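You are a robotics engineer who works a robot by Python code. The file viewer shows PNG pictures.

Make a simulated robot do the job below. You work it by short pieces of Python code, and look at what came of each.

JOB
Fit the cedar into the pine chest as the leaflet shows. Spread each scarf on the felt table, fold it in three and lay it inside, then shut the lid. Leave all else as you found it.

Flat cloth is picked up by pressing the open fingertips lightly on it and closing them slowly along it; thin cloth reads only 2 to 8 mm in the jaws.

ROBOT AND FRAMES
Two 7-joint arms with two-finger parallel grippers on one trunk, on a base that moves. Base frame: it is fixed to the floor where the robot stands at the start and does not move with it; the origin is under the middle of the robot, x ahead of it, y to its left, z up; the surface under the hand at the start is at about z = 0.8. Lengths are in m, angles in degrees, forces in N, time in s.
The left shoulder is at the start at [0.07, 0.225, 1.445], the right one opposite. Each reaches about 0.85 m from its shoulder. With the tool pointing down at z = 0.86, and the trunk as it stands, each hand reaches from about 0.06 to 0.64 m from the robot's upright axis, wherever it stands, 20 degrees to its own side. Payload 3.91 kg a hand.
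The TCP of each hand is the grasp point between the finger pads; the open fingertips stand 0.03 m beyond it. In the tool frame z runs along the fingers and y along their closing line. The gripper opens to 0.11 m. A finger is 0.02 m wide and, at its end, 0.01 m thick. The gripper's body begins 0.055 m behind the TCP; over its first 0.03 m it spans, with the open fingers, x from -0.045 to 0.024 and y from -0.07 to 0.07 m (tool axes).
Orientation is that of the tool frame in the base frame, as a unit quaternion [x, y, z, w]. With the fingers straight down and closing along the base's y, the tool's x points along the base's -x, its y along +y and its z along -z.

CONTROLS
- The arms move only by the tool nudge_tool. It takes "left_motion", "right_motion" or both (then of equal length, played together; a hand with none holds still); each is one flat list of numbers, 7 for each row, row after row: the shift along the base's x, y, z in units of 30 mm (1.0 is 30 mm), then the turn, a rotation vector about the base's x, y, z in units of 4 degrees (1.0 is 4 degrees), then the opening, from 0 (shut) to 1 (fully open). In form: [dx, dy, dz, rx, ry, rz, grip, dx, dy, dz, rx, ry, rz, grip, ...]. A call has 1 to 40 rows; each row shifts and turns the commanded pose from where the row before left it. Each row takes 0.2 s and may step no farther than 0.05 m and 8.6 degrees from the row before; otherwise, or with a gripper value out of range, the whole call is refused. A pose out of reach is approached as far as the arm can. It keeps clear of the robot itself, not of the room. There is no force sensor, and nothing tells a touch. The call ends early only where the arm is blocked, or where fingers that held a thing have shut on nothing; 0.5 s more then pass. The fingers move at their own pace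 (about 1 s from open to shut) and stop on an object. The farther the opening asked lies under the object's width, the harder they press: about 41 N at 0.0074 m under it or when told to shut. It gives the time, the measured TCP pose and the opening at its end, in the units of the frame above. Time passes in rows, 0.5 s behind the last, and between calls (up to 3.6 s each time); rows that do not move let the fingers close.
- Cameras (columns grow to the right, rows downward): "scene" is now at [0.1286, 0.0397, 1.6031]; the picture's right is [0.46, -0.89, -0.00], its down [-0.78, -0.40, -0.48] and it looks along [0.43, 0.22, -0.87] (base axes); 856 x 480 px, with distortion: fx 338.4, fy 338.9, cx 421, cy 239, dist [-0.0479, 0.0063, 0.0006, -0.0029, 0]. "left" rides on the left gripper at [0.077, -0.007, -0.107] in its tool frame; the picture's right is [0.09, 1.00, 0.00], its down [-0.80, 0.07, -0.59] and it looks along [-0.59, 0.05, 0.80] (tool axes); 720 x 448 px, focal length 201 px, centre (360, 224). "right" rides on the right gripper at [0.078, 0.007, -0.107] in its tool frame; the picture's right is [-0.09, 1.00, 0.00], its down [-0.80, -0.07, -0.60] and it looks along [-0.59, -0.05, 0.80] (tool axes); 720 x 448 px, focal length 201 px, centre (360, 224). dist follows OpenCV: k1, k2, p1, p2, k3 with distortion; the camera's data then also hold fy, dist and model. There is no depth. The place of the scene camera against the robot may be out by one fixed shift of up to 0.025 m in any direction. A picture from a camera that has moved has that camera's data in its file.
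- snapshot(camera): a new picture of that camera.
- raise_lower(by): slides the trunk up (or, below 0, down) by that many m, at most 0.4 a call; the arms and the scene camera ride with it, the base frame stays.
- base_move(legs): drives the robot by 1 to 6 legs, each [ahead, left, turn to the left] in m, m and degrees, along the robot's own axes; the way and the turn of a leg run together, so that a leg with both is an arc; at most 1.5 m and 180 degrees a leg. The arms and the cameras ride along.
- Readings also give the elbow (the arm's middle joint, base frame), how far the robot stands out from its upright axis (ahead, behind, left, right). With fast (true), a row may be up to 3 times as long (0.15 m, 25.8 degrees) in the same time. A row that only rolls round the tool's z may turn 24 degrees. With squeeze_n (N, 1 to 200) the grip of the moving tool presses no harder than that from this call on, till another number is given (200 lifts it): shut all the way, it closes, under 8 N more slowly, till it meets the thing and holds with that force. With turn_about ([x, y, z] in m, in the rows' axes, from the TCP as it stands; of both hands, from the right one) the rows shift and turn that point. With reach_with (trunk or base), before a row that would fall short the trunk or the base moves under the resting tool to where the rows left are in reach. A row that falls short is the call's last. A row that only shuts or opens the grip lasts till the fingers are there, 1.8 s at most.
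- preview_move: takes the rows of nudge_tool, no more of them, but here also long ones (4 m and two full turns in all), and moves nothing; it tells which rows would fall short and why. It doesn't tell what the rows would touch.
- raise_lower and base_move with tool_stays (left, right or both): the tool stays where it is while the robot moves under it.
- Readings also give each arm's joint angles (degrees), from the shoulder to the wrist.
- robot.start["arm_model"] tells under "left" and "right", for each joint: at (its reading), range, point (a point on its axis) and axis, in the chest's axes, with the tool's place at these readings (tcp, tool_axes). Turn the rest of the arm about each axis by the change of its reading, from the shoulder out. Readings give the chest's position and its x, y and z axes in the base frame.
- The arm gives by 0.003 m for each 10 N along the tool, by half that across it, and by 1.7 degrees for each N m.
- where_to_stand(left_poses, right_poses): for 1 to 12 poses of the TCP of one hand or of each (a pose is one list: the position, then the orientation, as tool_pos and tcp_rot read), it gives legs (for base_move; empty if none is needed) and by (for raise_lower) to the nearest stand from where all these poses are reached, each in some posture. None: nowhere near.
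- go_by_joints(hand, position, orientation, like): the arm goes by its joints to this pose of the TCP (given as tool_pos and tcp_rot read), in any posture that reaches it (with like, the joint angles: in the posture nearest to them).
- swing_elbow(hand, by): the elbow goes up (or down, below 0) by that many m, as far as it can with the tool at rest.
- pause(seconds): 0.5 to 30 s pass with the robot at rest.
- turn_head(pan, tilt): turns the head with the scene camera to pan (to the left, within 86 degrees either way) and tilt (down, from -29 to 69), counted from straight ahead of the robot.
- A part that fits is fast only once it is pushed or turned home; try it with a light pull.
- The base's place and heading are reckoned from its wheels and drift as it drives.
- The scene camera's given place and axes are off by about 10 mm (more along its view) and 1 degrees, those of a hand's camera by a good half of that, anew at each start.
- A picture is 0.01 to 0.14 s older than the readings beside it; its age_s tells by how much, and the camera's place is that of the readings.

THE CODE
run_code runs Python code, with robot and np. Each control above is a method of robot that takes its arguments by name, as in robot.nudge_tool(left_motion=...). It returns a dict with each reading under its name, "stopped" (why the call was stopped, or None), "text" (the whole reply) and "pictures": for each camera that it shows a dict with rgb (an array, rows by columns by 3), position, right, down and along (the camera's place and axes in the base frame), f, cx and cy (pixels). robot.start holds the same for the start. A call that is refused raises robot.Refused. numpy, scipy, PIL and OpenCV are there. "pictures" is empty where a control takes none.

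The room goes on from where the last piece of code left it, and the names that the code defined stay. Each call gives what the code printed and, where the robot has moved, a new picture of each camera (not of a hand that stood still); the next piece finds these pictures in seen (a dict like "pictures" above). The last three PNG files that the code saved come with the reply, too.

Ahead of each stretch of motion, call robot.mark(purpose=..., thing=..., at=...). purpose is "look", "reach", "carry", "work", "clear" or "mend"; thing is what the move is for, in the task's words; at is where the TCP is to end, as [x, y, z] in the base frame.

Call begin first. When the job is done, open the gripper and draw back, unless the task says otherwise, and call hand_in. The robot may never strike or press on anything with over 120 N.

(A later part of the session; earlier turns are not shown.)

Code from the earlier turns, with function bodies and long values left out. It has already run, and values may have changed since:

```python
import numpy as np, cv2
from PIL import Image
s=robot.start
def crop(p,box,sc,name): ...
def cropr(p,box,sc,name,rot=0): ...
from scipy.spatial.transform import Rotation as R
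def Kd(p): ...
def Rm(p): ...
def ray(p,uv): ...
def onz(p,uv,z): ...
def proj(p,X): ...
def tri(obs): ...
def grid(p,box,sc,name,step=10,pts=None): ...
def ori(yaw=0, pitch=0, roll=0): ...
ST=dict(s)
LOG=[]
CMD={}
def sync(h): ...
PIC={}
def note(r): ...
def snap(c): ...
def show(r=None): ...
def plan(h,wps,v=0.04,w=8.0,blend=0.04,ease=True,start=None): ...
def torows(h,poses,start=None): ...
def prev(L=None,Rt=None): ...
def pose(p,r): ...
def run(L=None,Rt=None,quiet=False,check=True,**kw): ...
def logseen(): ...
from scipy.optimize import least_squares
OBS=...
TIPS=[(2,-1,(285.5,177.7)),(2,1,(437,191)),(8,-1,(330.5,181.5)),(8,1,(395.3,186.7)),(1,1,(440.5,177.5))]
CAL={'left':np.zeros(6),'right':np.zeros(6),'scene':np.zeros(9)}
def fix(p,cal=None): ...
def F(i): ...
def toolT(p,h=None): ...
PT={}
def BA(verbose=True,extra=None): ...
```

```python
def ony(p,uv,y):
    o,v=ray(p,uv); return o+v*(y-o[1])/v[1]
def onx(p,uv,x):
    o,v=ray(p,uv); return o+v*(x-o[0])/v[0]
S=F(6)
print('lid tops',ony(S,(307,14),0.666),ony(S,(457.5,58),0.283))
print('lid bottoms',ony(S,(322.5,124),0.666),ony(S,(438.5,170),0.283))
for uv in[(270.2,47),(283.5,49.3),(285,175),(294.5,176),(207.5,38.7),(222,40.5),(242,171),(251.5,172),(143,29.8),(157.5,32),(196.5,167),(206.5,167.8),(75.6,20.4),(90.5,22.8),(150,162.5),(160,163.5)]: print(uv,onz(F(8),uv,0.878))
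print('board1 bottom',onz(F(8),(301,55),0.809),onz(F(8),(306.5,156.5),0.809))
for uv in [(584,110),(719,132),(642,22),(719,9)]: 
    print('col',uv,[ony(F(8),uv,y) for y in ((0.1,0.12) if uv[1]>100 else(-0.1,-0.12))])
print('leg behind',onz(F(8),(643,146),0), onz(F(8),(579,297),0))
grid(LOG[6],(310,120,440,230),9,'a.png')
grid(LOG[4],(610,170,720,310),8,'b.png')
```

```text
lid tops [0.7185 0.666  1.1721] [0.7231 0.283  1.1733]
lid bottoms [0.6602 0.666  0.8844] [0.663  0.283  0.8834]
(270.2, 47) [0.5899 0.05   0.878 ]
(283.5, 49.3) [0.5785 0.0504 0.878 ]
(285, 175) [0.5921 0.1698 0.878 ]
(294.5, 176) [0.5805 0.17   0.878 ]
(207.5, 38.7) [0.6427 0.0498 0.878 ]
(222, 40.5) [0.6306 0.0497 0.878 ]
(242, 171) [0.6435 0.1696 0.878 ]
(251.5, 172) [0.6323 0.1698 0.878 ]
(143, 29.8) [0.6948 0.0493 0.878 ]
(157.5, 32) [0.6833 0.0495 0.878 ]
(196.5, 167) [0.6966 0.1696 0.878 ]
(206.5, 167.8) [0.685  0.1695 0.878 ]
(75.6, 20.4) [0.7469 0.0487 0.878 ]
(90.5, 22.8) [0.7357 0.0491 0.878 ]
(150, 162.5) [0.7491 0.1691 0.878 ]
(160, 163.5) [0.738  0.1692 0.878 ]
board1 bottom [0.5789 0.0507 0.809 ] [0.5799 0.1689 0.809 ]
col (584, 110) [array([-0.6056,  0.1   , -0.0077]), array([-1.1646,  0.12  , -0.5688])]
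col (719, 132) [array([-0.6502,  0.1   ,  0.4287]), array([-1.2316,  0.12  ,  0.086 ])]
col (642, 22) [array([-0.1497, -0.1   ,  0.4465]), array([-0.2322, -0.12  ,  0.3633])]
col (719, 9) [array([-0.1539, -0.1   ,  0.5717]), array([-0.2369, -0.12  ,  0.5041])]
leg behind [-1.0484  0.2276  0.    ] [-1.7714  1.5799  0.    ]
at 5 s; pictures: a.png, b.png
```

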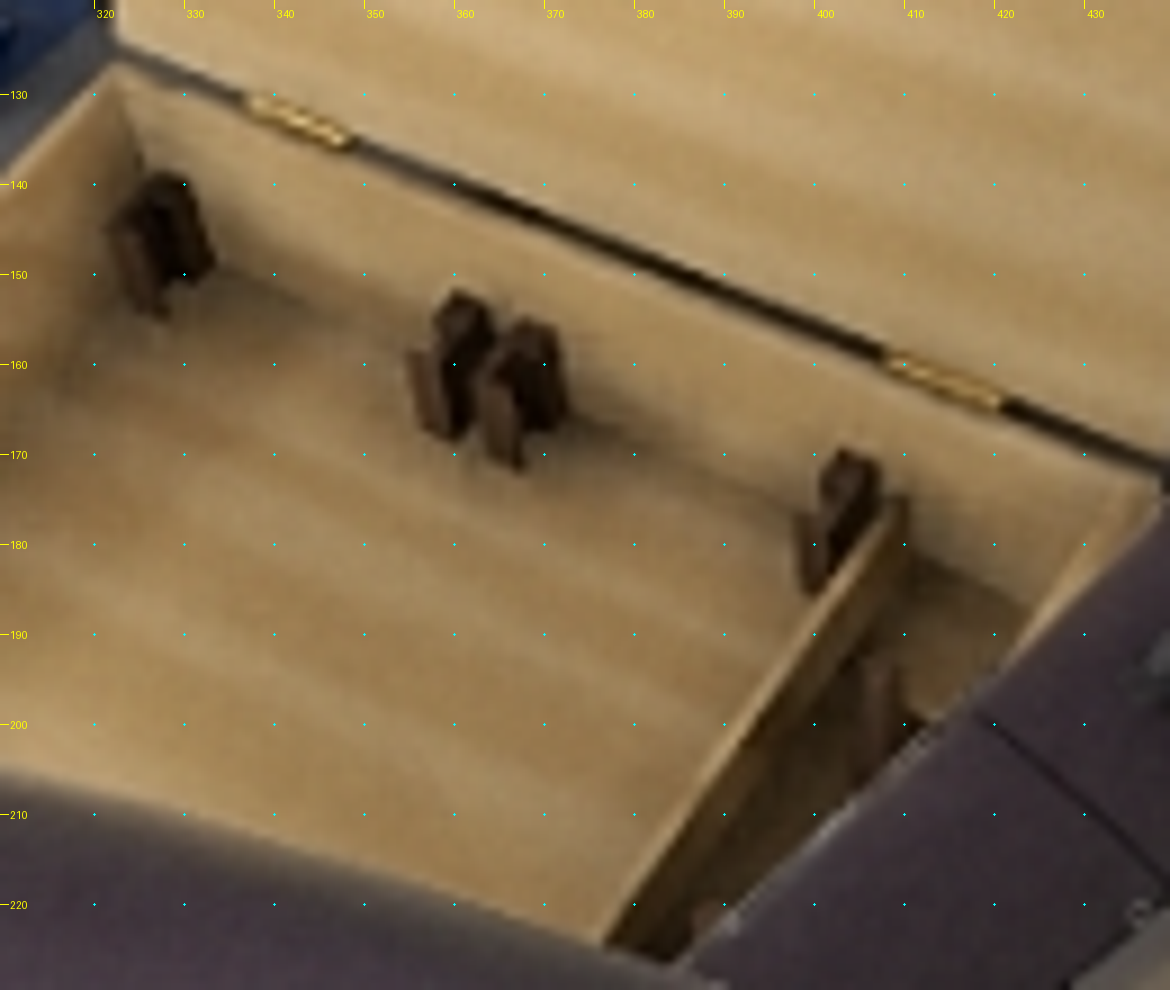

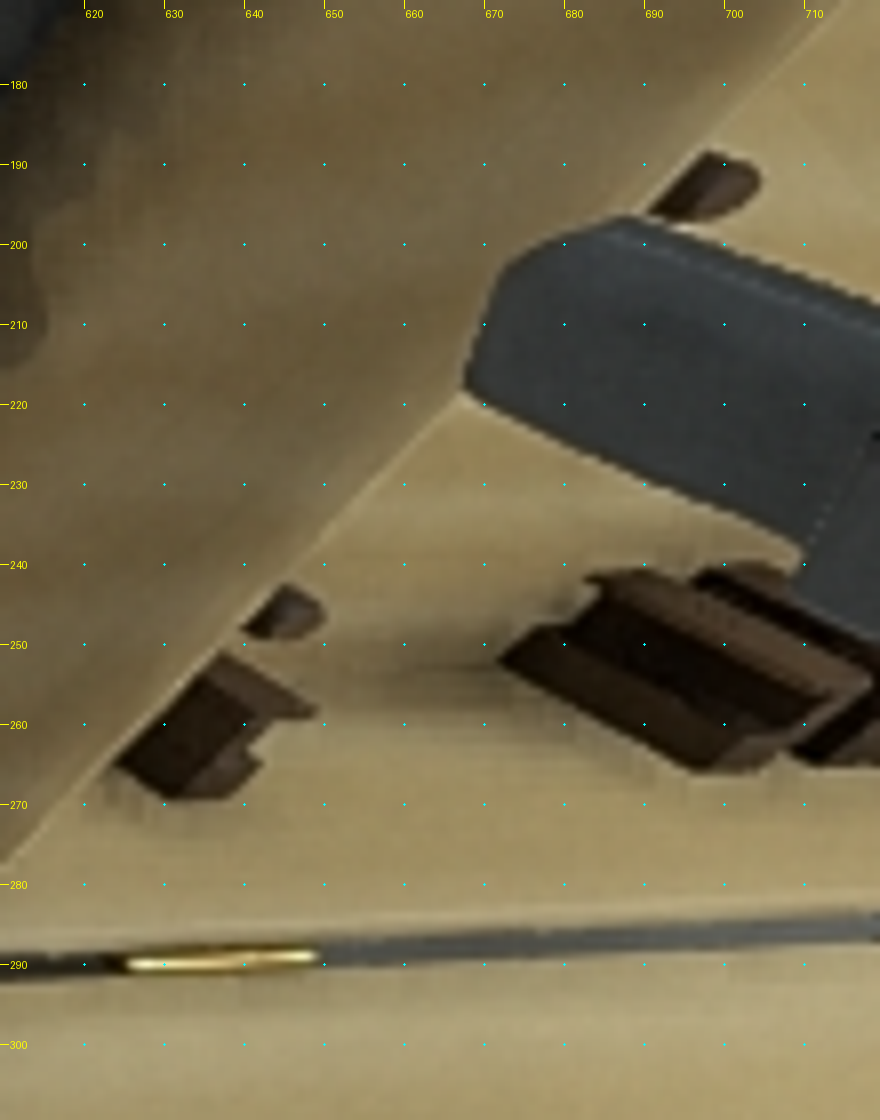

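```python
def intool(p,uv,axis,val):
    o,v=ray(p,uv); tp,tr=toolT(p); o=tr.inv().apply(o-tp); v=tr.inv().apply(v); return o+v*(val-o[axis])/v[axis]
for uv in[(208,248),(521,265),(167,299),(561,316),(165,310),(560,322),(62,440),(645,420)]: print(uv,intool(F(8),uv,2,-0.055),intool(F(8),uv,0,0.024))
for uv in[(330.5,181.5),(318,181),(311,199),(303,200),(281,247),(395.3,186.7),(406,188),(415,207),(423,209),(448,260)]: print('finger',uv,intool(F(8),uv,0,0.01))
for z in(0,0.1,0.2,0.3): print('base?',z,onz(F(2),(391,3),z),onz(F(2),(393,0),z),onz(F(2),(361,0),z), onz(F(4),(50,0),z),onz(F(4),(0,7),z))
print('front flange',tri([(F(6),(398.5,176.7)),(F(4),(648.5,258.5)),(F(1),(627,267))]))
print('back flange',tri([(F(6),(403,169.5)),(F(4),(638,269)),(F(1),(617,278))]))
print('peg2',tri([(F(6),(407,191.5)),(F(4),(647,246)),(F(1),(621.5,255))]))
print('peg1',tri([(F(6),(388,220.5)),(F(4),(701,191.5)),(F(1),(673.5,200.5))]))
a=np.vstack([cv2.resize(LOG[2]['rgb'][0:40,320:480],None,fx=7,fy=7),cv2.resize(LOG[4]['rgb'][0:40,0:160],None,fx=7,fy=7),cv2.resize(LOG[5]['rgb'][0:40,440:600],None,fx=7,fy=7)])
Image.fromarray(a).save('a.png')
grid(LOG[5],(440,0,720,330),3.5,'b.png',step=20)
```

```text
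(208, 248) [ 0.024  -0.0554 -0.055 ] [ 0.024  -0.0554 -0.055 ]
(521, 265) [ 0.0252  0.0533 -0.055 ] [ 0.024   0.0548 -0.0538]
(167, 299) [-0.008  -0.0831 -0.055 ] [ 0.024  -0.0547 -0.0738]
(561, 316) [-0.0067  0.0921 -0.055 ] [ 0.024   0.0538 -0.0733]
(165, 310) [-0.017  -0.0881 -0.055 ] [ 0.024  -0.0531 -0.0767]
(560, 322) [-0.012   0.0955 -0.055 ] [ 0.024   0.0519 -0.0751]
(62, 440) [-0.421  -0.4286 -0.055 ] [ 0.024  -0.0526 -0.0986]
(645, 420) [-0.2189  0.3536 -0.055 ] [ 0.024   0.0533 -0.0952]
finger (330.5, 181.5) [ 0.01   -0.0247  0.0317]
finger (318, 181) [ 0.01   -0.0336  0.0309]
finger (311, 199) [ 0.01   -0.0337  0.005 ]
finger (303, 200) [ 0.01   -0.0382  0.0031]
finger (281, 247) [ 0.01   -0.0387 -0.0383]
finger (395.3, 186.7) [0.01   0.0231 0.032 ]
finger (406, 188) [0.01   0.0311 0.0313]
finger (415, 207) [0.01   0.0319 0.0051]
finger (423, 209) [0.01   0.0367 0.0034]
finger (448, 260) [ 0.01    0.0373 -0.0399]
base? 0 [0.0334 0.2692 0.    ] [0.0251 0.2753 0.    ] [0.0361 0.1556 0.    ] [-0.0601 -1.2967  0.    ] [-0.0612 -1.5098  0.    ]
base? 0.1 [0.0536 0.2603 0.1   ] [0.0461 0.2658 0.1   ] [0.0561 0.1569 0.1   ] [-0.0286 -1.1928  0.1   ] [-0.0296 -1.3868  0.1   ]
base? 0.2 [0.0739 0.2513 0.2   ] [0.0671 0.2563 0.2   ] [0.0761 0.1582 0.2   ] [ 0.0029 -1.0888  0.2   ] [ 0.002  -1.2639  0.2   ]
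base? 0.3 [0.0941 0.2423 0.3   ] [0.0881 0.2468 0.3   ] [0.0961 0.1594 0.3   ] [ 0.0344 -0.9849  0.3   ] [ 0.0336 -1.1409  0.3   ]
front flange (array([0.6138, 0.3821, 0.8513]), [0.0002809716734084926, 0.000717035283404884, 0.0009925987768170225])
back flange (array([0.6431, 0.3835, 0.8513]), [0.0004965584746451574, 0.0007403417811249463, 0.0004523775637342984])
peg2 (array([0.5677, 0.3314, 0.8649]), [0.0035284951539330733, 0.0014312527172363088, 0.0021712939422179407])
peg1 (array([0.4646, 0.3287, 0.8668]), [0.0035966265026840063, 0.0019260339014601274, 0.0016777627287571577])
at 5 s; pictures: a.png, b.png
```

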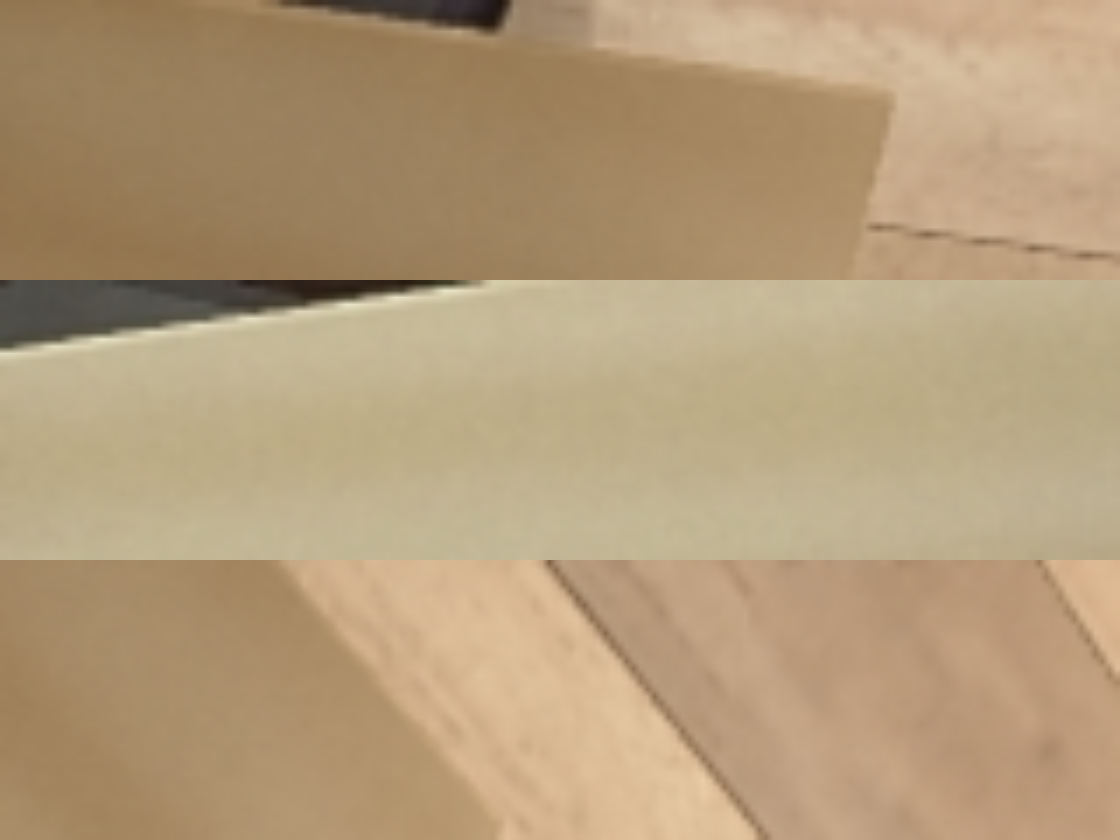

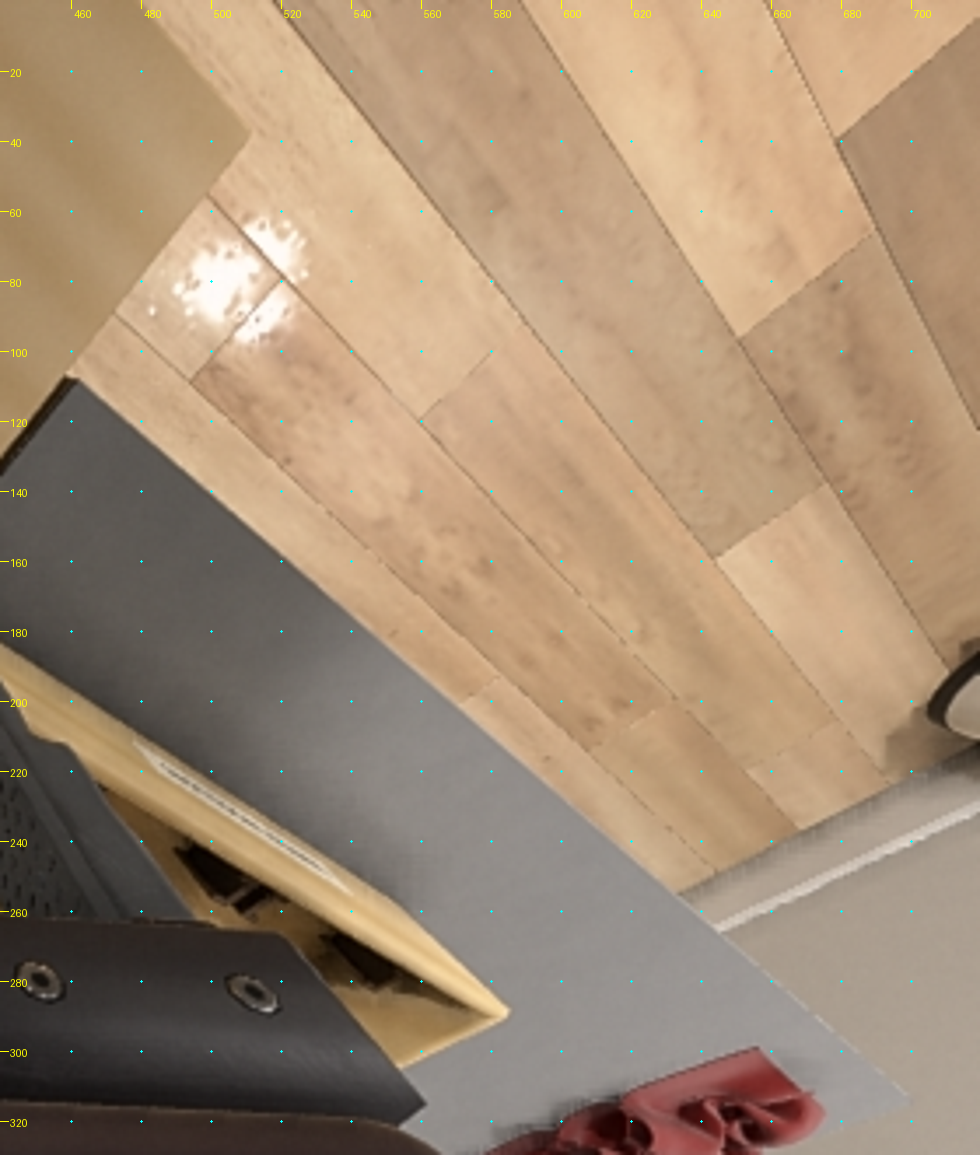

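```python
AM=s['arm_model']
def fk(h,q,chest=None):
    m=AM[h]; Rw=np.eye(3); t=np.zeros(3); pts=[]
    for i in range(7):
        p=np.array(m['point'][i]); pts.append(Rw@p+t)
        Ri=R.from_rotvec(np.array(m['axis'][i])/np.linalg.norm(m['axis'][i])*np.radians(q[i]-m['at'][i])).as_matrix()
        t=t+Rw@(p-Ri@p); Rw=Rw@Ri
    cp,cR=chest or (np.array(ST['chest position']),np.array(ST['chest axes']).T)
    return cp+cR@(Rw@np.array(m['tcp'])+t),R.from_matrix(cR@Rw@np.array(m['tool_axes']).T),np.array([cp+cR@p for p in pts])
def ik(h,pos,rot,q0=None,chest=None,wq=0.0003,elb=None):
    q0=np.array(q0 if q0 is not None else ST[h+'_joint angles'],float); rg=np.array(AM[h]['range']); lo,hi=rg[:,0]+2,rg[:,1]-2
    def f(q):
        p,r,pts=fk(h,q,chest); o=np.r_[(p-pos)*100,(r*rot.inv()).as_rotvec()*20,(q-q0)*wq]
        return np.r_[o,(pts[3]-elb)*0.5] if elb is not None else o
    so=least_squares(f,np.clip(q0,lo+.1,hi-.1),bounds=(lo,hi)); p,r,pts=fk(h,so.x,chest)
    return so.x,np.linalg.norm(p-pos),np.degrees((r*rot.inv()).magnitude()),pts
for h in('left','right'): print(fk(h,ST[h+'_joint angles'])[0],ST[h+'_tool_pos'])
print(fk('right',ST['right_joint angles'])[2])
for pos,yaw,pit in[((0.08,-0.48,0.98),90,15),((0.08,-0.48,0.98),60,15),((0.05,-0.5,0.95),45,10),((0.05,-0.5,0.95),0,0),((0.10,-0.45,0.98),0,0)]:
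    q,e,a,pts=ik('right',np.array(pos),ori(yaw,pit),q0=[-40,20,0,100,0,-70,0]); print(pos,yaw,pit,q.round(0),round(e,4),round(a,1),pts[3])
    print('  ',prev(None,plan('right',[(pos,ori(yaw,pit),None)])))
```

```text
[0.4988 0.1349 1.0111] [0.5005, 0.135, 1.0095]
[ 0.3641 -0.1352  1.0149] [0.3663, -0.135, 1.0145]
[[ 0.0715 -0.1554  1.4451]
 [ 0.0715 -0.2254  1.4451]
 [ 0.0503 -0.2224  1.3577]
 [ 0.0199 -0.2119  1.1491]
 [ 0.2997 -0.1695  1.1885]
 [ 0.3643 -0.1353  1.2049]
 [ 0.3642 -0.1353  1.1499]]
(0.08, -0.48, 0.98) 90 15 [-64.  32.  51. 102. -81. -15. -40.] 0.0 0.0 [-0.1446 -0.3971  1.3257]
   right hand would fall short: row 1, 2, 3, 4, 5, 6, 7, 8, 9, 10, 11, 12, 13 (row 1: the arm would meet the robot's body; short by 0.018 m and 4.0 degrees; another posture of the arm reaches the last pose; with reach_with the robot looks for a place from which the rows are in reach)
(0.08, -0.48, 0.98) 60 15 [-64.  24.  54. 104. -77. -14. -17.] 0.0 0.0 [-0.1635 -0.3631  1.3176]
   right hand would fall short: row 2, 3, 4, 5, 6, 7, 8, 9, 10, 11, 12, 13 (row 2: the arm would meet the robot's body; short by 0.037 m and 5.0 degrees; another posture of the arm reaches the last pose; with reach_with the robot looks for a place from which the rows are in reach)
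(0.05, -0.5, 0.95) 45 10 [-64.  20.  52. 100. -69. -19. -12.] 0.0 0.0 [-0.1717 -0.3432  1.3131]
   right hand would fall short: row 2, 3, 4, 5, 6, 7, 8, 9, 10, 11, 12, 13, 14 (row 2: the arm would meet the robot's body; short by 0.019 m and 2.0 degrees; another posture of the arm reaches the last pose; with reach_with the robot looks for a place from which the rows are in reach)
(0.05, -0.5, 0.95) 0 0 [  4. -19. 102. 110. -26. -91. -76.] 0.0 0.0 [ 0.0895 -0.1482  1.155 ]
   right hand would fall short: row 4, 5, 6, 7, 8, 9, 10, 11, 12, 13, 14 (row 4: the arm would meet the robot's body; short by 0.025 m and 0.0 degrees; another posture of the arm reaches the last pose; with reach_with the robot looks for a place from which the rows are in reach)
(0.1, -0.45, 0.98) 0 0 [-64.  23.  47. 118. -72. -36.  54.] 0.0 0.0 [-0.166  -0.3552  1.3141]
   right hand would fall short: row 2, 3, 4, 5, 6, 7, 8, 9, 10, 11, 12 (row 2: the arm would meet the robot's body; short by 0.007 m and 0.0 degrees; another posture of the arm reaches the last pose; with reach_with the robot looks for a place from which the rows are in reach)
at 5 s; pictures: scene
```

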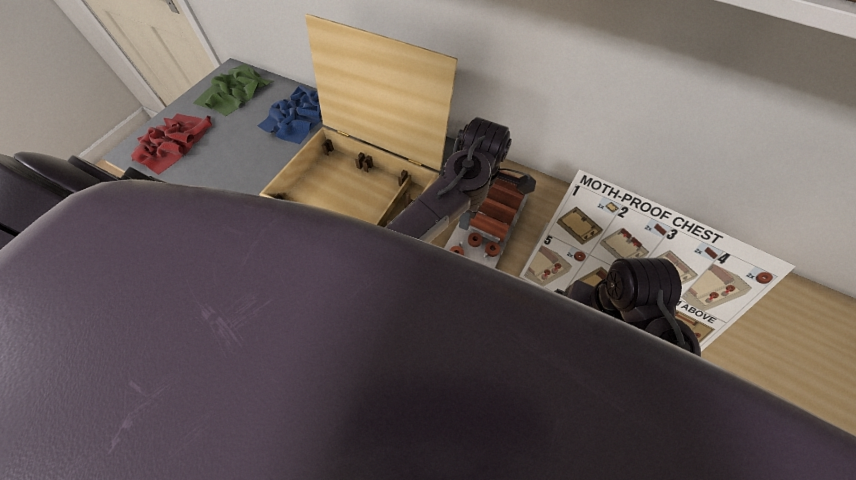

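```python
tp=np.array([0.02,-0.52,1.02]); tr=ori(25)
q,e,a,pts=ik('right',tp,tr,q0=[0,8,100,110,0,-100,-125],elb=np.array([0.07,-0.27,1.15])); print(q.round(0),e,a,pts[3])
q0=np.array(ST['right_joint angles'])
for t in np.linspace(0,1,6): p,r_,pts=fk('right',q0+(q-q0)*t); print(p,pts[3],r_.apply([0,0,1]))
robot.mark(purpose='look',thing='room for the base under the table',at=tp.tolist())
r=note(robot.go_by_joints(hand='right',position=tp.tolist(),orientation=tr.as_quat().tolist(),like=q.tolist())); sync('right'); show(r)
```

```text
[   8.  -13.  107.  117.  -16. -103. -116.] 2.6104011161551483e-06 0.000687701098893821 [ 0.1058 -0.1776  1.1502]
[ 0.3641 -0.1352  1.0149] [ 0.0199 -0.2119  1.1491] [-0.0013  0.0001 -1.    ]
[ 0.394  -0.2821  1.033 ] [ 0.042  -0.2087  1.1463] [ 0.0458 -0.0532 -0.9975]
[ 0.3583 -0.415   1.0487] [ 0.0609 -0.2046  1.1453] [ 0.0586 -0.0898 -0.9942]
[ 0.2691 -0.509   1.0526] [ 0.0773 -0.1986  1.1456] [ 0.0461 -0.0973 -0.9942]
[ 0.1478 -0.5466  1.0415] [ 0.0919 -0.1897  1.1472] [ 0.0216 -0.068  -0.9974]
[ 0.02 -0.52  1.02] [ 0.1058 -0.1776  1.1502] [-0.  0. -1.]
Traceback (most recent call last):
  File "code16", line 7, in <module>
    r=note(robot.go_by_joints(hand='right',position=tp.tolist(),orientation=tr.as_quat().tolist(),like=q.tolist())); sync('right'); show(r)
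           ~~~~~~~~~~~~~~~~~~^^^^^^^^^^^^^^^^^^^^^^^^^^^^^^^^^^^^^^^^^^^^^^^^^^^^^^^^^^^^^^^^^^^^^^^^^^^^^^^^^^^^^
Refused: it found no way there; nothing moved
at 5 s; pictures: scene
```

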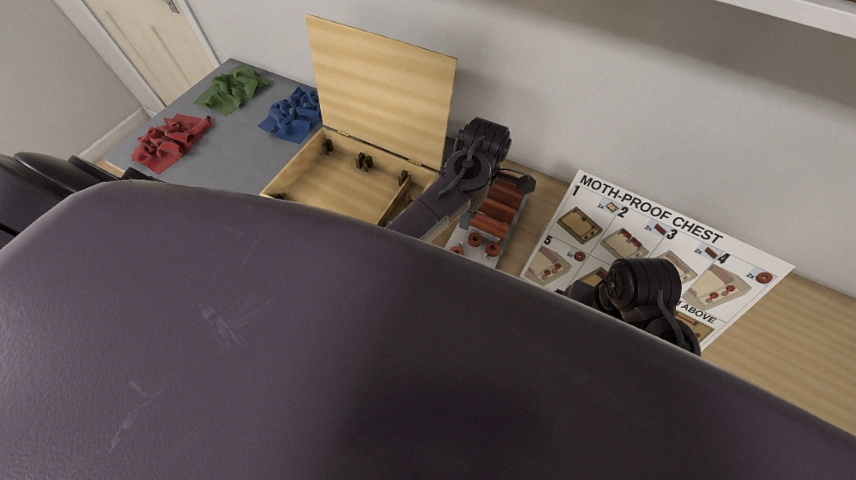

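```python
for wps in ([((0.43,-0.26,1.0),None,None),((0.36,-0.47,1.0),ori(5),None),((0.20,-0.59,1.0),ori(15),None),((0.03,-0.61,1.0),ori(25),None)],
            [((0.45,-0.2,0.98),None,None),((0.42,-0.45,0.98),None,None),((0.23,-0.62,0.98),ori(10),None),((0.03,-0.64,0.98),ori(20),None)]):
    print(prev(None,plan('right',wps,v=0.048,blend=0.1)))
q,e,a,pts=ik('right',np.array([0.03,-0.61,1.0]),ori(25),q0=[0,8,100,110,0,-100,-125],elb=np.array([0.07,-0.27,1.15])); print(q.round(0),e,a,pts[3])
```

```text
right hand would fall short: row 2, 3, 4, 5, 6, 7, 8, 9, 10, 11, 12, 13, 14, 15, 16, 17 (row 2: the arm would meet the robot's body; short by 0.042 m and 0.0 degrees; another posture of the arm reaches the last pose; with reach_with the robot looks for a place from which the rows are in reach)
right hand would fall short: row 4, 5, 6, 7, 8, 9, 10, 11, 12, 13, 14, 15, 16, 17, 18, 19 (row 4: the arm would meet the robot's body; short by 0.041 m and 0.0 degrees; another posture of the arm reaches the last pose; with reach_with the robot looks for a place from which the rows are in reach)
[   0.    2.   97.   98.   -2. -100. -120.] 3.825112344789249e-07 0.00010545950322540451 [ 0.0702 -0.2546  1.1458]
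at 5 s; pictures: scene
```

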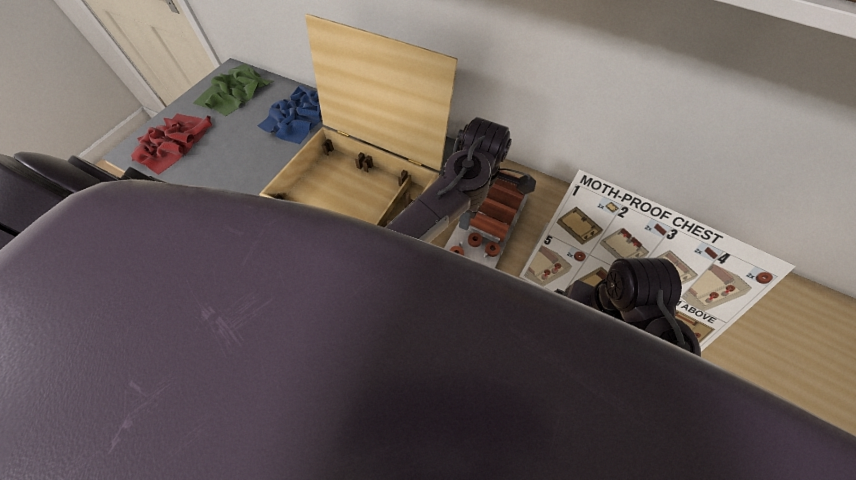

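```python
tp=np.array([0.03,-0.61,1.0]); tr=ori(25)
q,e,a,pts=ik('right',tp,tr,q0=[-8,8,90,98,-15,-95,-115],elb=np.array([0.03,-0.27,1.15])); print(q.round(0),e,a,pts[3])
robot.mark(purpose='look',thing='room for the base under the table',at=tp.tolist())
r=note(robot.go_by_joints(hand='right',position=tp.tolist(),orientation=tr.as_quat().tolist(),like=q.tolist())); sync('right'); show(r)
```

```text
[  -4.    2.   88.   97.   25. -101. -138.] 3.3388668170672e-07 0.00023172689392883682 [ 0.0486 -0.2583  1.1471]
stopped: None | t 9.3 | base [-0.0007, -0.0006, 0.2] trunk [-0.94, 0.0] out [0.56, 0.26, 0.28, 0.68]
left [0.5001, 0.1346, 1.0101] [0.709, -0.705, -0.002, -0.001] w 0.046 err mm [ 0.1 -0.4  0.1] deg [0.2 0.1 0.3] j [12.4, -0.1, -17.4, 88.3, 18.8, -100.8, 88.8] elb [0.153, 0.218, 1.156]
right [0.0298, -0.61, 1.0] [-0.216, 0.976, 0.001, 0.001] w 0.11 err mm [0. 0. 0.] deg [0. 0. 0.] j [-3.2, 1.9, 90.8, 98.2, 18.3, -100.7, -133.8] elb [0.053, -0.255, 1.147]
pics {'scene': 6, 'right': 7, 'left': 8}
at 9 s; pictures: scene, right
```

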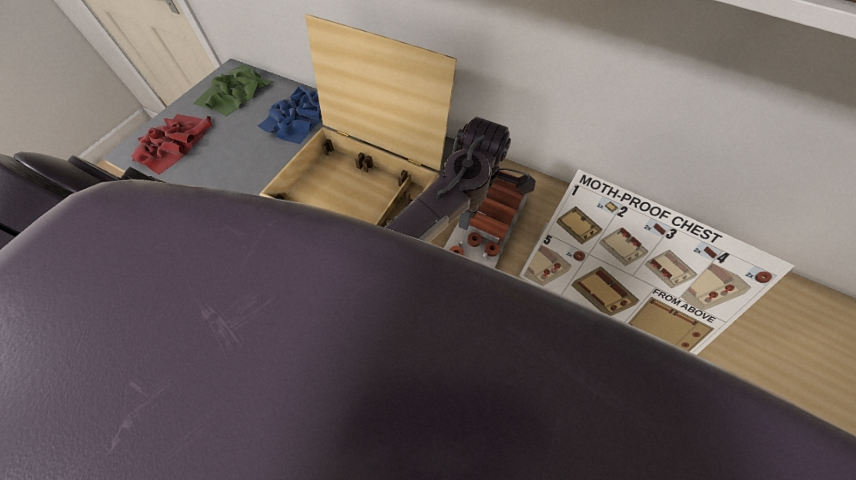

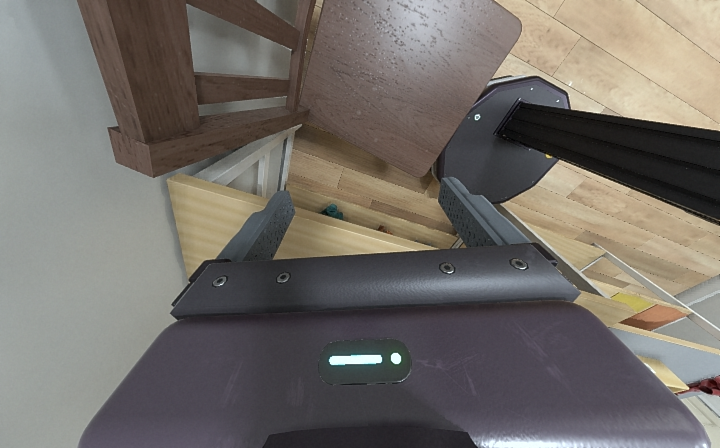

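```python
logseen(); P=F('right')
for z in(0.42,0.47): print('seat',z,[onz(P,uv,z) for uv in[(521,25),(424,178),(303,122)]])
for z in(0.8,0.85,0.9,0.95): print('back',z,[onz(P,uv,z) for uv in[(108,127),(116,162),(152,177),(78,0),(112,0)]])
for z in(0.15,0.2,0.25,0.3): print('base',z,[onz(P,uv,z)[:2].round(2) for uv in[(487,95),(505,82),(535,78),(565,93),(555,160),(530,188),(500,203),(443,160),(505,122)]])
print('table edge',onz(P,(168,178),0.8),onz(P,(420,246),0.8))
print('things',onz(P,(332,210),0.05))
cropr(P,(400,130,720,448),4,'a.png',180)
cropr(P,(60,0,460,280),3,'b.png',180)
```

```text
{'scene': 9, 'right': 10, 'left': 11}
seat 0.42 [array([-0.2687, -0.3037,  0.42  ]), array([ 0.1608, -0.3232,  0.42  ]), array([ 0.1261, -0.7687,  0.42  ])]
seat 0.47 [array([-0.2518, -0.3281,  0.47  ]), array([ 0.1464, -0.3461,  0.47  ]), array([ 0.1142, -0.7592,  0.47  ])]
back 0.8 [array([ 0.134 , -0.9524,  0.8   ]), array([ 0.1887, -0.9586,  0.8   ]), array([ 0.198 , -0.9119,  0.8   ]), array([ 0.0001, -0.9383,  0.8   ]), array([-0.0119, -0.9048,  0.8   ])]
back 0.85 [array([ 0.106 , -0.9011,  0.85  ]), array([ 0.1518, -0.9063,  0.85  ]), array([ 0.1595, -0.8672,  0.85  ]), array([-0.0061, -0.8892,  0.85  ]), array([-0.0161, -0.8612,  0.85  ])]
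back 0.9 [array([ 0.0779, -0.8498,  0.9   ]), array([ 0.1148, -0.8539,  0.9   ]), array([ 0.1211, -0.8225,  0.9   ]), array([-0.0122, -0.8402,  0.9   ]), array([-0.0203, -0.8177,  0.9   ])]
back 0.95 [array([ 0.0499, -0.7984,  0.95  ]), array([ 0.0779, -0.8016,  0.95  ]), array([ 0.0826, -0.7778,  0.95  ]), array([-0.0184, -0.7912,  0.95  ]), array([-0.0245, -0.7741,  0.95  ])]
base 0.15 [array([-0.16, -0.14]), array([-0.21, -0.11]), array([-0.26, -0.01]), array([-0.27,  0.14]), array([-0.05,  0.34]), array([0.1 , 0.35]), array([0.23, 0.27]), array([ 0.13, -0.16]), array([-0.1, -0. ])]
base 0.2 [array([-0.15, -0.17]), array([-0.21, -0.13]), array([-0.25, -0.04]), array([-0.25,  0.1 ]), array([-0.05,  0.29]), array([0.09, 0.3 ]), array([0.21, 0.22]), array([ 0.12, -0.19]), array([-0.1 , -0.04])]
base 0.25 [array([-0.14, -0.19]), array([-0.2 , -0.16]), array([-0.24, -0.07]), array([-0.24,  0.06]), array([-0.05,  0.24]), array([0.09, 0.24]), array([0.2 , 0.17]), array([ 0.11, -0.21]), array([-0.1 , -0.07])]
base 0.3 [array([-0.14, -0.22]), array([-0.19, -0.19]), array([-0.23, -0.11]), array([-0.23,  0.02]), array([-0.05,  0.19]), array([0.08, 0.19]), array([0.18, 0.12]), array([ 0.1 , -0.24]), array([-0.09, -0.1 ])]
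table edge [ 0.1912 -0.8879  0.8   ] [ 0.1833 -0.4296  0.8   ]
things [ 0.6449 -0.5813  0.05  ]
at 9 s; pictures: a.png, b.png
```

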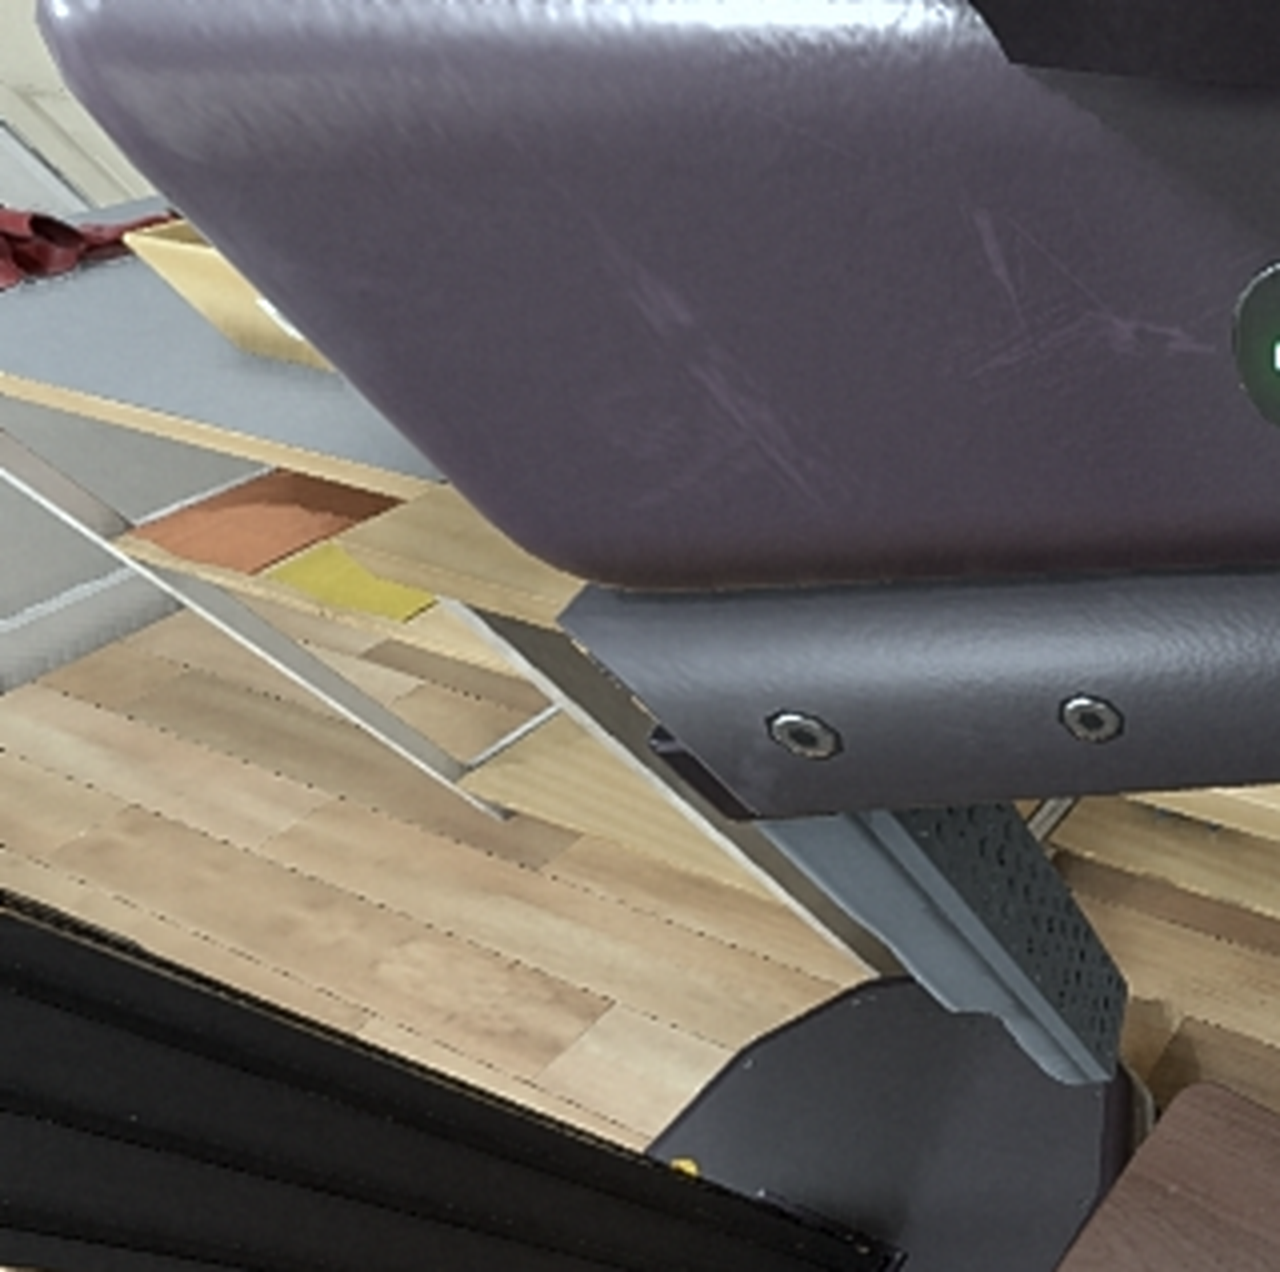

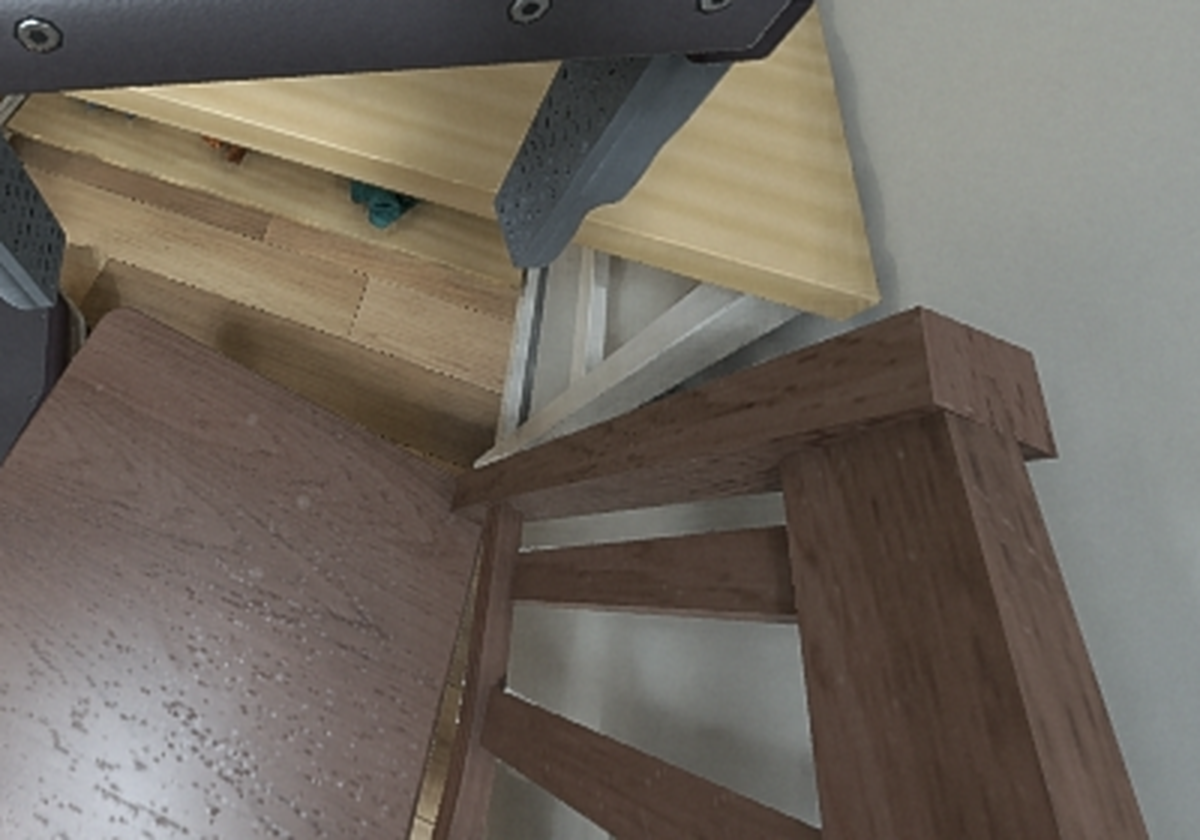

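```python
P=F(10)
print('leg foot right',onz(P,(301,125),0),' left leg',[onx(P,uv,0.22) for uv in[(610,298),(500,205)]])
print('felt table leg foot',onz(P,(594,244),0),'bottom shelf',onx(P,(604,253),0.28),onx(P,(500,221),0.28),'mid shelf',onx(P,(690,313),0.28),'top',onx(P,(719,351),0.28))
def chestat(x,y,hd,dz): return (np.array([x,y,1.445+dz]),R.from_euler('z',hd,degrees=True).as_matrix())
keys=[(0.585,0.11,0.895),(0.585,0.11,1.0),(0.742,0.109,0.895),(0.742,0.109,1.0),(0.6285,0.44,0.9),(0.6285,0.585,0.9),(0.6285,0.585,1.0),(0.40,0.44,0.9),(0.40,0.44,1.0),(0.40,0.585,0.9),(0.46,0.076,0.84),(0.46,0.33,0.95)]
for hd,dz in[(-25,-0.2),(-28,-0.24)]:
    print(hd,dz)
    for k in keys:
        q,e,a,pts=ik('left',np.array(k),ori(90),chest=chestat(0,0,hd,dz),q0=[30,25,-10,70,10,-95,90]); print(k,q.round(0),round(e,4),round(a,1),pts[3])
```

```text
leg foot right [ 0.2432 -0.8556  0.    ]  left leg [array([0.22  , 0.2729, 0.7373]), array([0.22  , 0.2215, 0.2056])]
felt table leg foot [0.3116 1.3022 0.    ] bottom shelf [0.28   1.0806 0.201 ] [0.28   0.2359 0.2625] mid shelf [0.28   1.1144 0.5874] top [0.28   0.8665 0.7828]
-25 -0.2
(0.585, 0.11, 0.895) [  14.    4.   16.   99.    0. -113.   99.] 0.0008 0.3 [0.2495 0.161  0.9601]
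(0.585, 0.11, 1.0) [  14.    4.   16.  111.   -0. -113.   99.] 0.0281 13.3 [0.2523 0.1605 0.961 ]
(0.742, 0.109, 0.895) [ 45.  13.  11.  52.  10. -98.  88.] 0.0 0.0 [0.3858 0.1472 1.0538]
(0.742, 0.109, 1.0) [  50.   16.    7.   59.   13. -112.   87.] 0.0 0.0 [0.4039 0.1522 1.0771]
(0.6285, 0.44, 0.9) [  22.   28.   48.   70.    3. -106.   59.] 0.0 0.0 [0.3209 0.2689 1.0123]
(0.6285, 0.585, 0.9) [ 33.  51.  51.  32.  -7. -91.  55.] 0.0 0.0 [0.3543 0.352  1.1049]
(0.6285, 0.585, 1.0) [  36.   53.   48.   44.   -4. -105.   52.] 0.0 0.0 [0.3614 0.3539 1.1182]
(0.4, 0.44, 0.9) [  -0.   -0.   72.  116.   -0. -113.   43.] 0.0058 2.8 [0.1685 0.1887 0.9453]
(0.4, 0.44, 1.0) [  -0.   -1.   72.  129.   -0. -113.   43.] 0.0308 15.3 [0.1675 0.1874 0.9452]
(0.4, 0.585, 0.9) [   3.   23.   85.   89.   -5. -112.   34.] 0.0 0.0 [0.2294 0.2885 0.9768]
(0.46, 0.076, 0.84) [  -9.    8.   -3.  116.   26. -108.   94.] 0.0 0.0 [0.1486 0.2246 0.9489]
(0.46, 0.33, 0.95) [  -3.   -4.   52.  127.   -0. -113.   63.] 0.0184 9.1 [0.1518 0.1729 0.9448]
-28 -0.24
(0.585, 0.11, 0.895) [  11.    4.   20.  106.   -0. -113.   98.] 0.0125 5.7 [0.2473 0.1556 0.9165]
(0.585, 0.11, 1.0) [  13.    5.   20.  117.   -0. -113.   98.] 0.0383 18.6 [0.2568 0.1543 0.9194]
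(0.742, 0.109, 0.895) [  43.   16.   12.   59.   13. -105.   86.] 0.0 0.0 [0.3927 0.1461 1.0104]
(0.742, 0.109, 1.0) [  50.   18.   14.   64.    0. -113.   96.] 0.0156 3.3 [0.4141 0.1418 1.0392]
(0.6285, 0.44, 0.9) [  21.   31.   51.   75.    4. -111.   57.] 0.0 0.0 [0.3322 0.2686 0.9773]
(0.6285, 0.585, 0.9) [ 28.  53.  57.  39.  -4. -97.  52.] 0.0 0.0 [0.3606 0.3454 1.0635]
(0.6285, 0.585, 1.0) [  35.   57.   52.   45.   -3. -109.   50.] 0.0 0.0 [0.3713 0.3528 1.0908]
(0.4, 0.44, 0.9) [  -0.   -1.   77.  122.   -0. -113.   41.] 0.0159 7.8 [0.1755 0.1789 0.9052]
(0.4, 0.44, 1.0) [   0.    0.   77.  133.   -0. -113.   41.] 0.0409 20.2 [0.1793 0.1831 0.9055]
(0.4, 0.585, 0.9) [   0.   24.   89.   92.   -0. -113.   29.] 0.0085 3.4 [0.2341 0.2898 0.94  ]
(0.46, 0.076, 0.84) [ -10.   -2.   11.  123.    0. -113.  107.] 0.0004 0.2 [0.1356 0.1759 0.9063]
(0.46, 0.33, 0.95) [  -3.   -5.   57.  133.   -0. -113.   61.] 0.0285 14.1 [0.1571 0.1622 0.9049]
at 9 s; pictures: none, as the robot has not moved
```

```python
robot.mark(purpose='reach',thing='cedar board',at=[0.742,0.109,0.895])
r=note(robot.base_move(legs=[[0,0,-25]],tool_stays='left')); sync('left'); sync('right'); show(r); print(r['pictures'].keys())
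snap('left')
print(prev(plan('left',[((0.70,0.115,0.985),ori(90),0.3)])))
```

```text
stopped: None | t 13.3 | base [-0.002, -0.0022, -24.8] trunk [-0.94, 0.0] out [0.46, 0.26, 0.38, 0.68]
left [0.4988, 0.1345, 1.0102] [0.708, -0.706, -0.001, -0.002] w 0.046 err mm [0. 0. 0.] deg [0. 0. 0.] j [-7.1, 4.7, 9.2, 107.9, 26.4, -102.7, 80.6] elb [0.154, 0.207, 1.146]
right [-0.2301, -0.5658, 1.0] [0.0, 1.0, 0.0, 0.001] w 0.11 err mm [0. 0. 0.] deg [0. 0. 0.] j [-3.2, 2.0, 90.7, 98.1, 18.3, -100.7, -133.7] elb [-0.059, -0.254, 1.147]
pics {'scene': 9, 'right': 10, 'left': 11}
dict_keys([])
every row is in reach
at 13 s; pictures: scene, right
```

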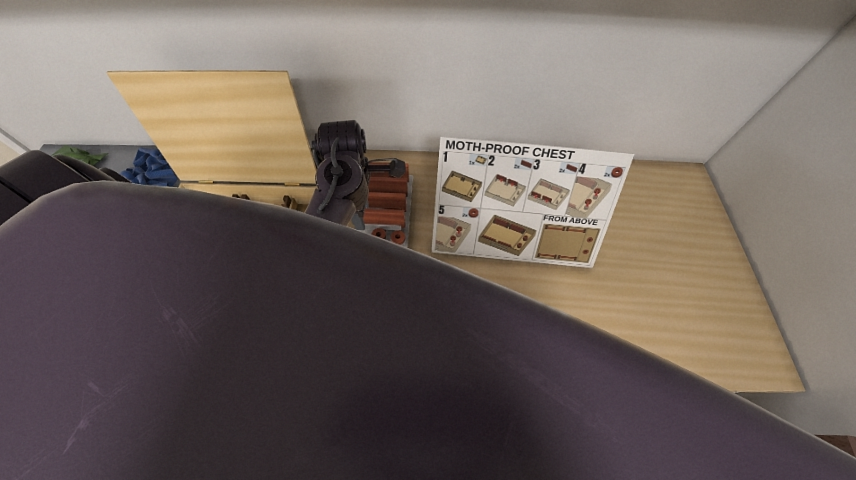

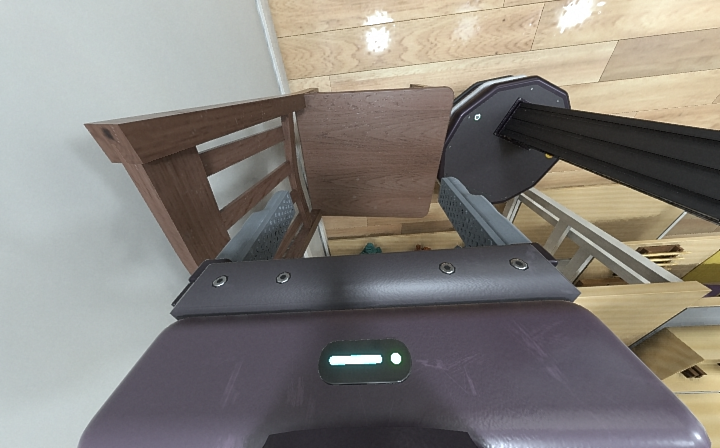

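```python
logseen()
def gray(p): return cv2.cvtColor(np.ascontiguousarray(p['rgb']),cv2.COLOR_RGB2GRAY)
iL=[q['id'] for q in LOG if q['cam']=='left'][-1]; print(iL,[(q['id'],q['cam'],q['st']['clock']) for q in LOG])
iL=12
nm=[n for n in OBS if 8 in OBS[n]]; p0=np.array([OBS[n][8] for n in nm],np.float32)
p1,stt,err=cv2.calcOpticalFlowPyrLK(gray(LOG[8]),gray(LOG[iL]),p0.reshape(-1,1,2),None,winSize=(15,15),maxLevel=2); p1=p1.reshape(-1,2)
X=np.array([PT[n] for n in nm]); base8=proj(F(8),X)-p0
def w2r(X,T): return R.from_euler('z',T[2]).apply(X)+np.array([T[0],T[1],0])
so=least_squares(lambda T:(proj(F(iL),w2r(X,T))-base8-p1).ravel(),np.zeros(3),loss='soft_l1',f_scale=0.5); print(so.x,np.degrees(so.x[2]),so.fun.reshape(-1,2).round(1).T)
T1=so.x; print(w2r(np.array([[0.742,0.109,0.878],[0.6285,0.585,0.85]]),T1))
grid(LOG[iL],(0,0,720,448),1.5,'a.png',step=0)
```

```text
{'scene': 13, 'right': 14, 'left': 15}
15 [(0, 'scene', 0.0), (1, 'right', 0.0), (2, 'left', 0.0), (3, 'scene', 1.9), (4, 'right', 1.9), (5, 'left', 1.9), (6, 'scene', 4.7), (7, 'right', 4.7), (8, 'left', 4.7), (9, 'scene', 9.3), (10, 'right', 9.3), (11, 'left', 9.3), (12, 'left', 13.3), (13, 'scene', 13.3), (14, 'right', 13.3), (15, 'left', 13.3)]
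[ 0.0006 -0.0011  0.0112] 0.6409724266388883 [[ -0.2  -0.2  -0.1  -0.    0.3  -0.   -0.1  -0.4   0.3   0.5   0.  -22.3   0.5   0.2   0.7]
 [  0.1   0.2   0.1   0.2  -0.    1.2   0.7   0.2  -0.5  -3.5   5.3 -40.4   1.   -0.   -0.3]]
[[0.7413 0.1162 0.878 ]
 [0.6225 0.5909 0.85  ]]
at 13 s; pictures: a.png
```

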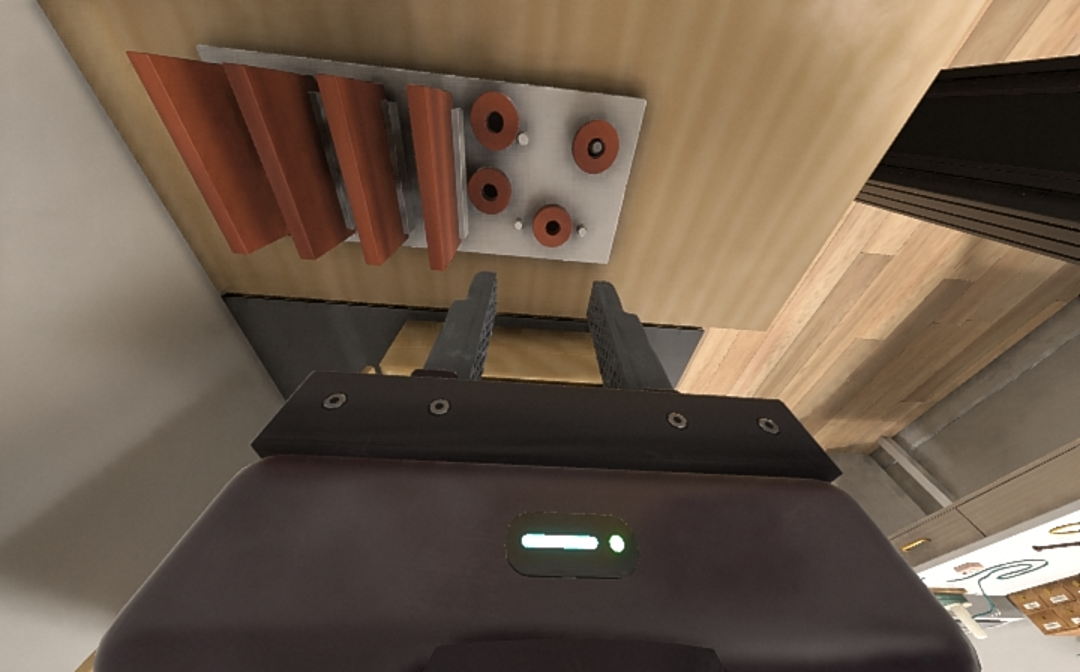

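```python
STAND={0:T1.copy(),1:np.zeros(3)}; CUR=1
for q in LOG: q['stand']=0 if q['id']<=11 else 1
_note0=note
def note(r):
    n=len(LOG); _note0(r)
    for q in LOG[n:]: q['stand']=CUR
    return r
def fix(p,cal=None,stand=None):
    c=(cal or CAL)[p['cam']]; M=Rm(p); q=dict(p)
    pos=np.array(p['position'])+M@c[3:6]
    if len(c)>6: pos=pos+np.array(p['st']['chest axes']).T@c[6:9]
    M=M@R.from_rotvec(c[:3]).as_matrix()
    T=(stand or STAND)[p['stand']]; Rz=R.from_euler('z',T[2]).as_matrix()
    q['position']=Rz@pos+np.array([T[0],T[1],0]);q['right'],q['down'],q['along']=(Rz@M).T; q['T']=T; return q
def toolT(p,h=None):
    h=h or p['cam']; T=p.get('T',np.zeros(3))
    return w2r(np.array(p['st'][h+'_tool_pos']),T),R.from_euler('z',T[2])*R.from_quat(p['st'][h+'_tcp_rot'])
for n in PT: PT[n]=w2r(PT[n],T1)
for n,uv,e in zip(nm,p1,so.fun.reshape(-1,2)):
    if np.abs(e).max()<1.1: OBS[n][12]=tuple(uv)
robot.mark(purpose='reach',thing='cedar board',at=[0.741,0.116,0.895])
CMD['left'][2]=0.42
run(plan('left',[((0.70,0.12,0.975),ori(89.8),0.29)]))
r=note(robot.raise_lower(by=-0.17,tool_stays='left')); sync('right'); show(r)
```

```text
stopped: None | t 15.3 | base [-0.002, -0.0022, -24.8] trunk [-0.94, 0.0] out [0.64, 0.26, 0.46, 0.68]
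left [0.7003, 0.1209, 0.9746] [-0.705, 0.71, -0.001, -0.002] w 0.033 err mm [ 0.3  0.9 -0.4] deg [-0.2  0.1 -0.2] j [34.1, 8.7, 15.7, 51.0, 19.2, -85.7, 77.6] elb [0.344, 0.144, 1.211]
right [-0.2298, -0.5656, 1.0002] [-0.001, 1.0, 0.0, 0.001] w 0.11 err mm [0.3 0.2 0.2] deg [-0.  -0.   0.1] j [-3.1, 2.0, 90.9, 98.1, 18.3, -100.7, -133.8] elb [-0.059, -0.254, 1.147]
pics {'scene': 13, 'right': 14, 'left': 15}
stopped: None | t 18.5 | base [-0.002, -0.0022, -24.8] trunk [-0.77, 0.17] out [0.64, 0.26, 0.46, 0.68]
left [0.7002, 0.121, 0.9758] [-0.705, 0.71, -0.001, -0.001] w 0.033 err mm [0.2 1.  0.8] deg [-0.2  0.  -0.2] j [36.4, 15.0, 7.8, 72.9, 20.1, -112.4, 80.6] elb [0.362, 0.168, 1.054]
right [-0.23, -0.5651, 0.8308] [-0.001, 1.0, 0.0, 0.001] w 0.11 err mm [0. 0. 0.] deg [0. 0. 0.] j [-3.2, 2.0, 90.9, 98.1, 18.3, -100.7, -133.9] elb [-0.059, -0.254, 0.977]
pics {'scene': 13, 'right': 14, 'left': 15}
at 18 s; pictures: scene, right, left
```

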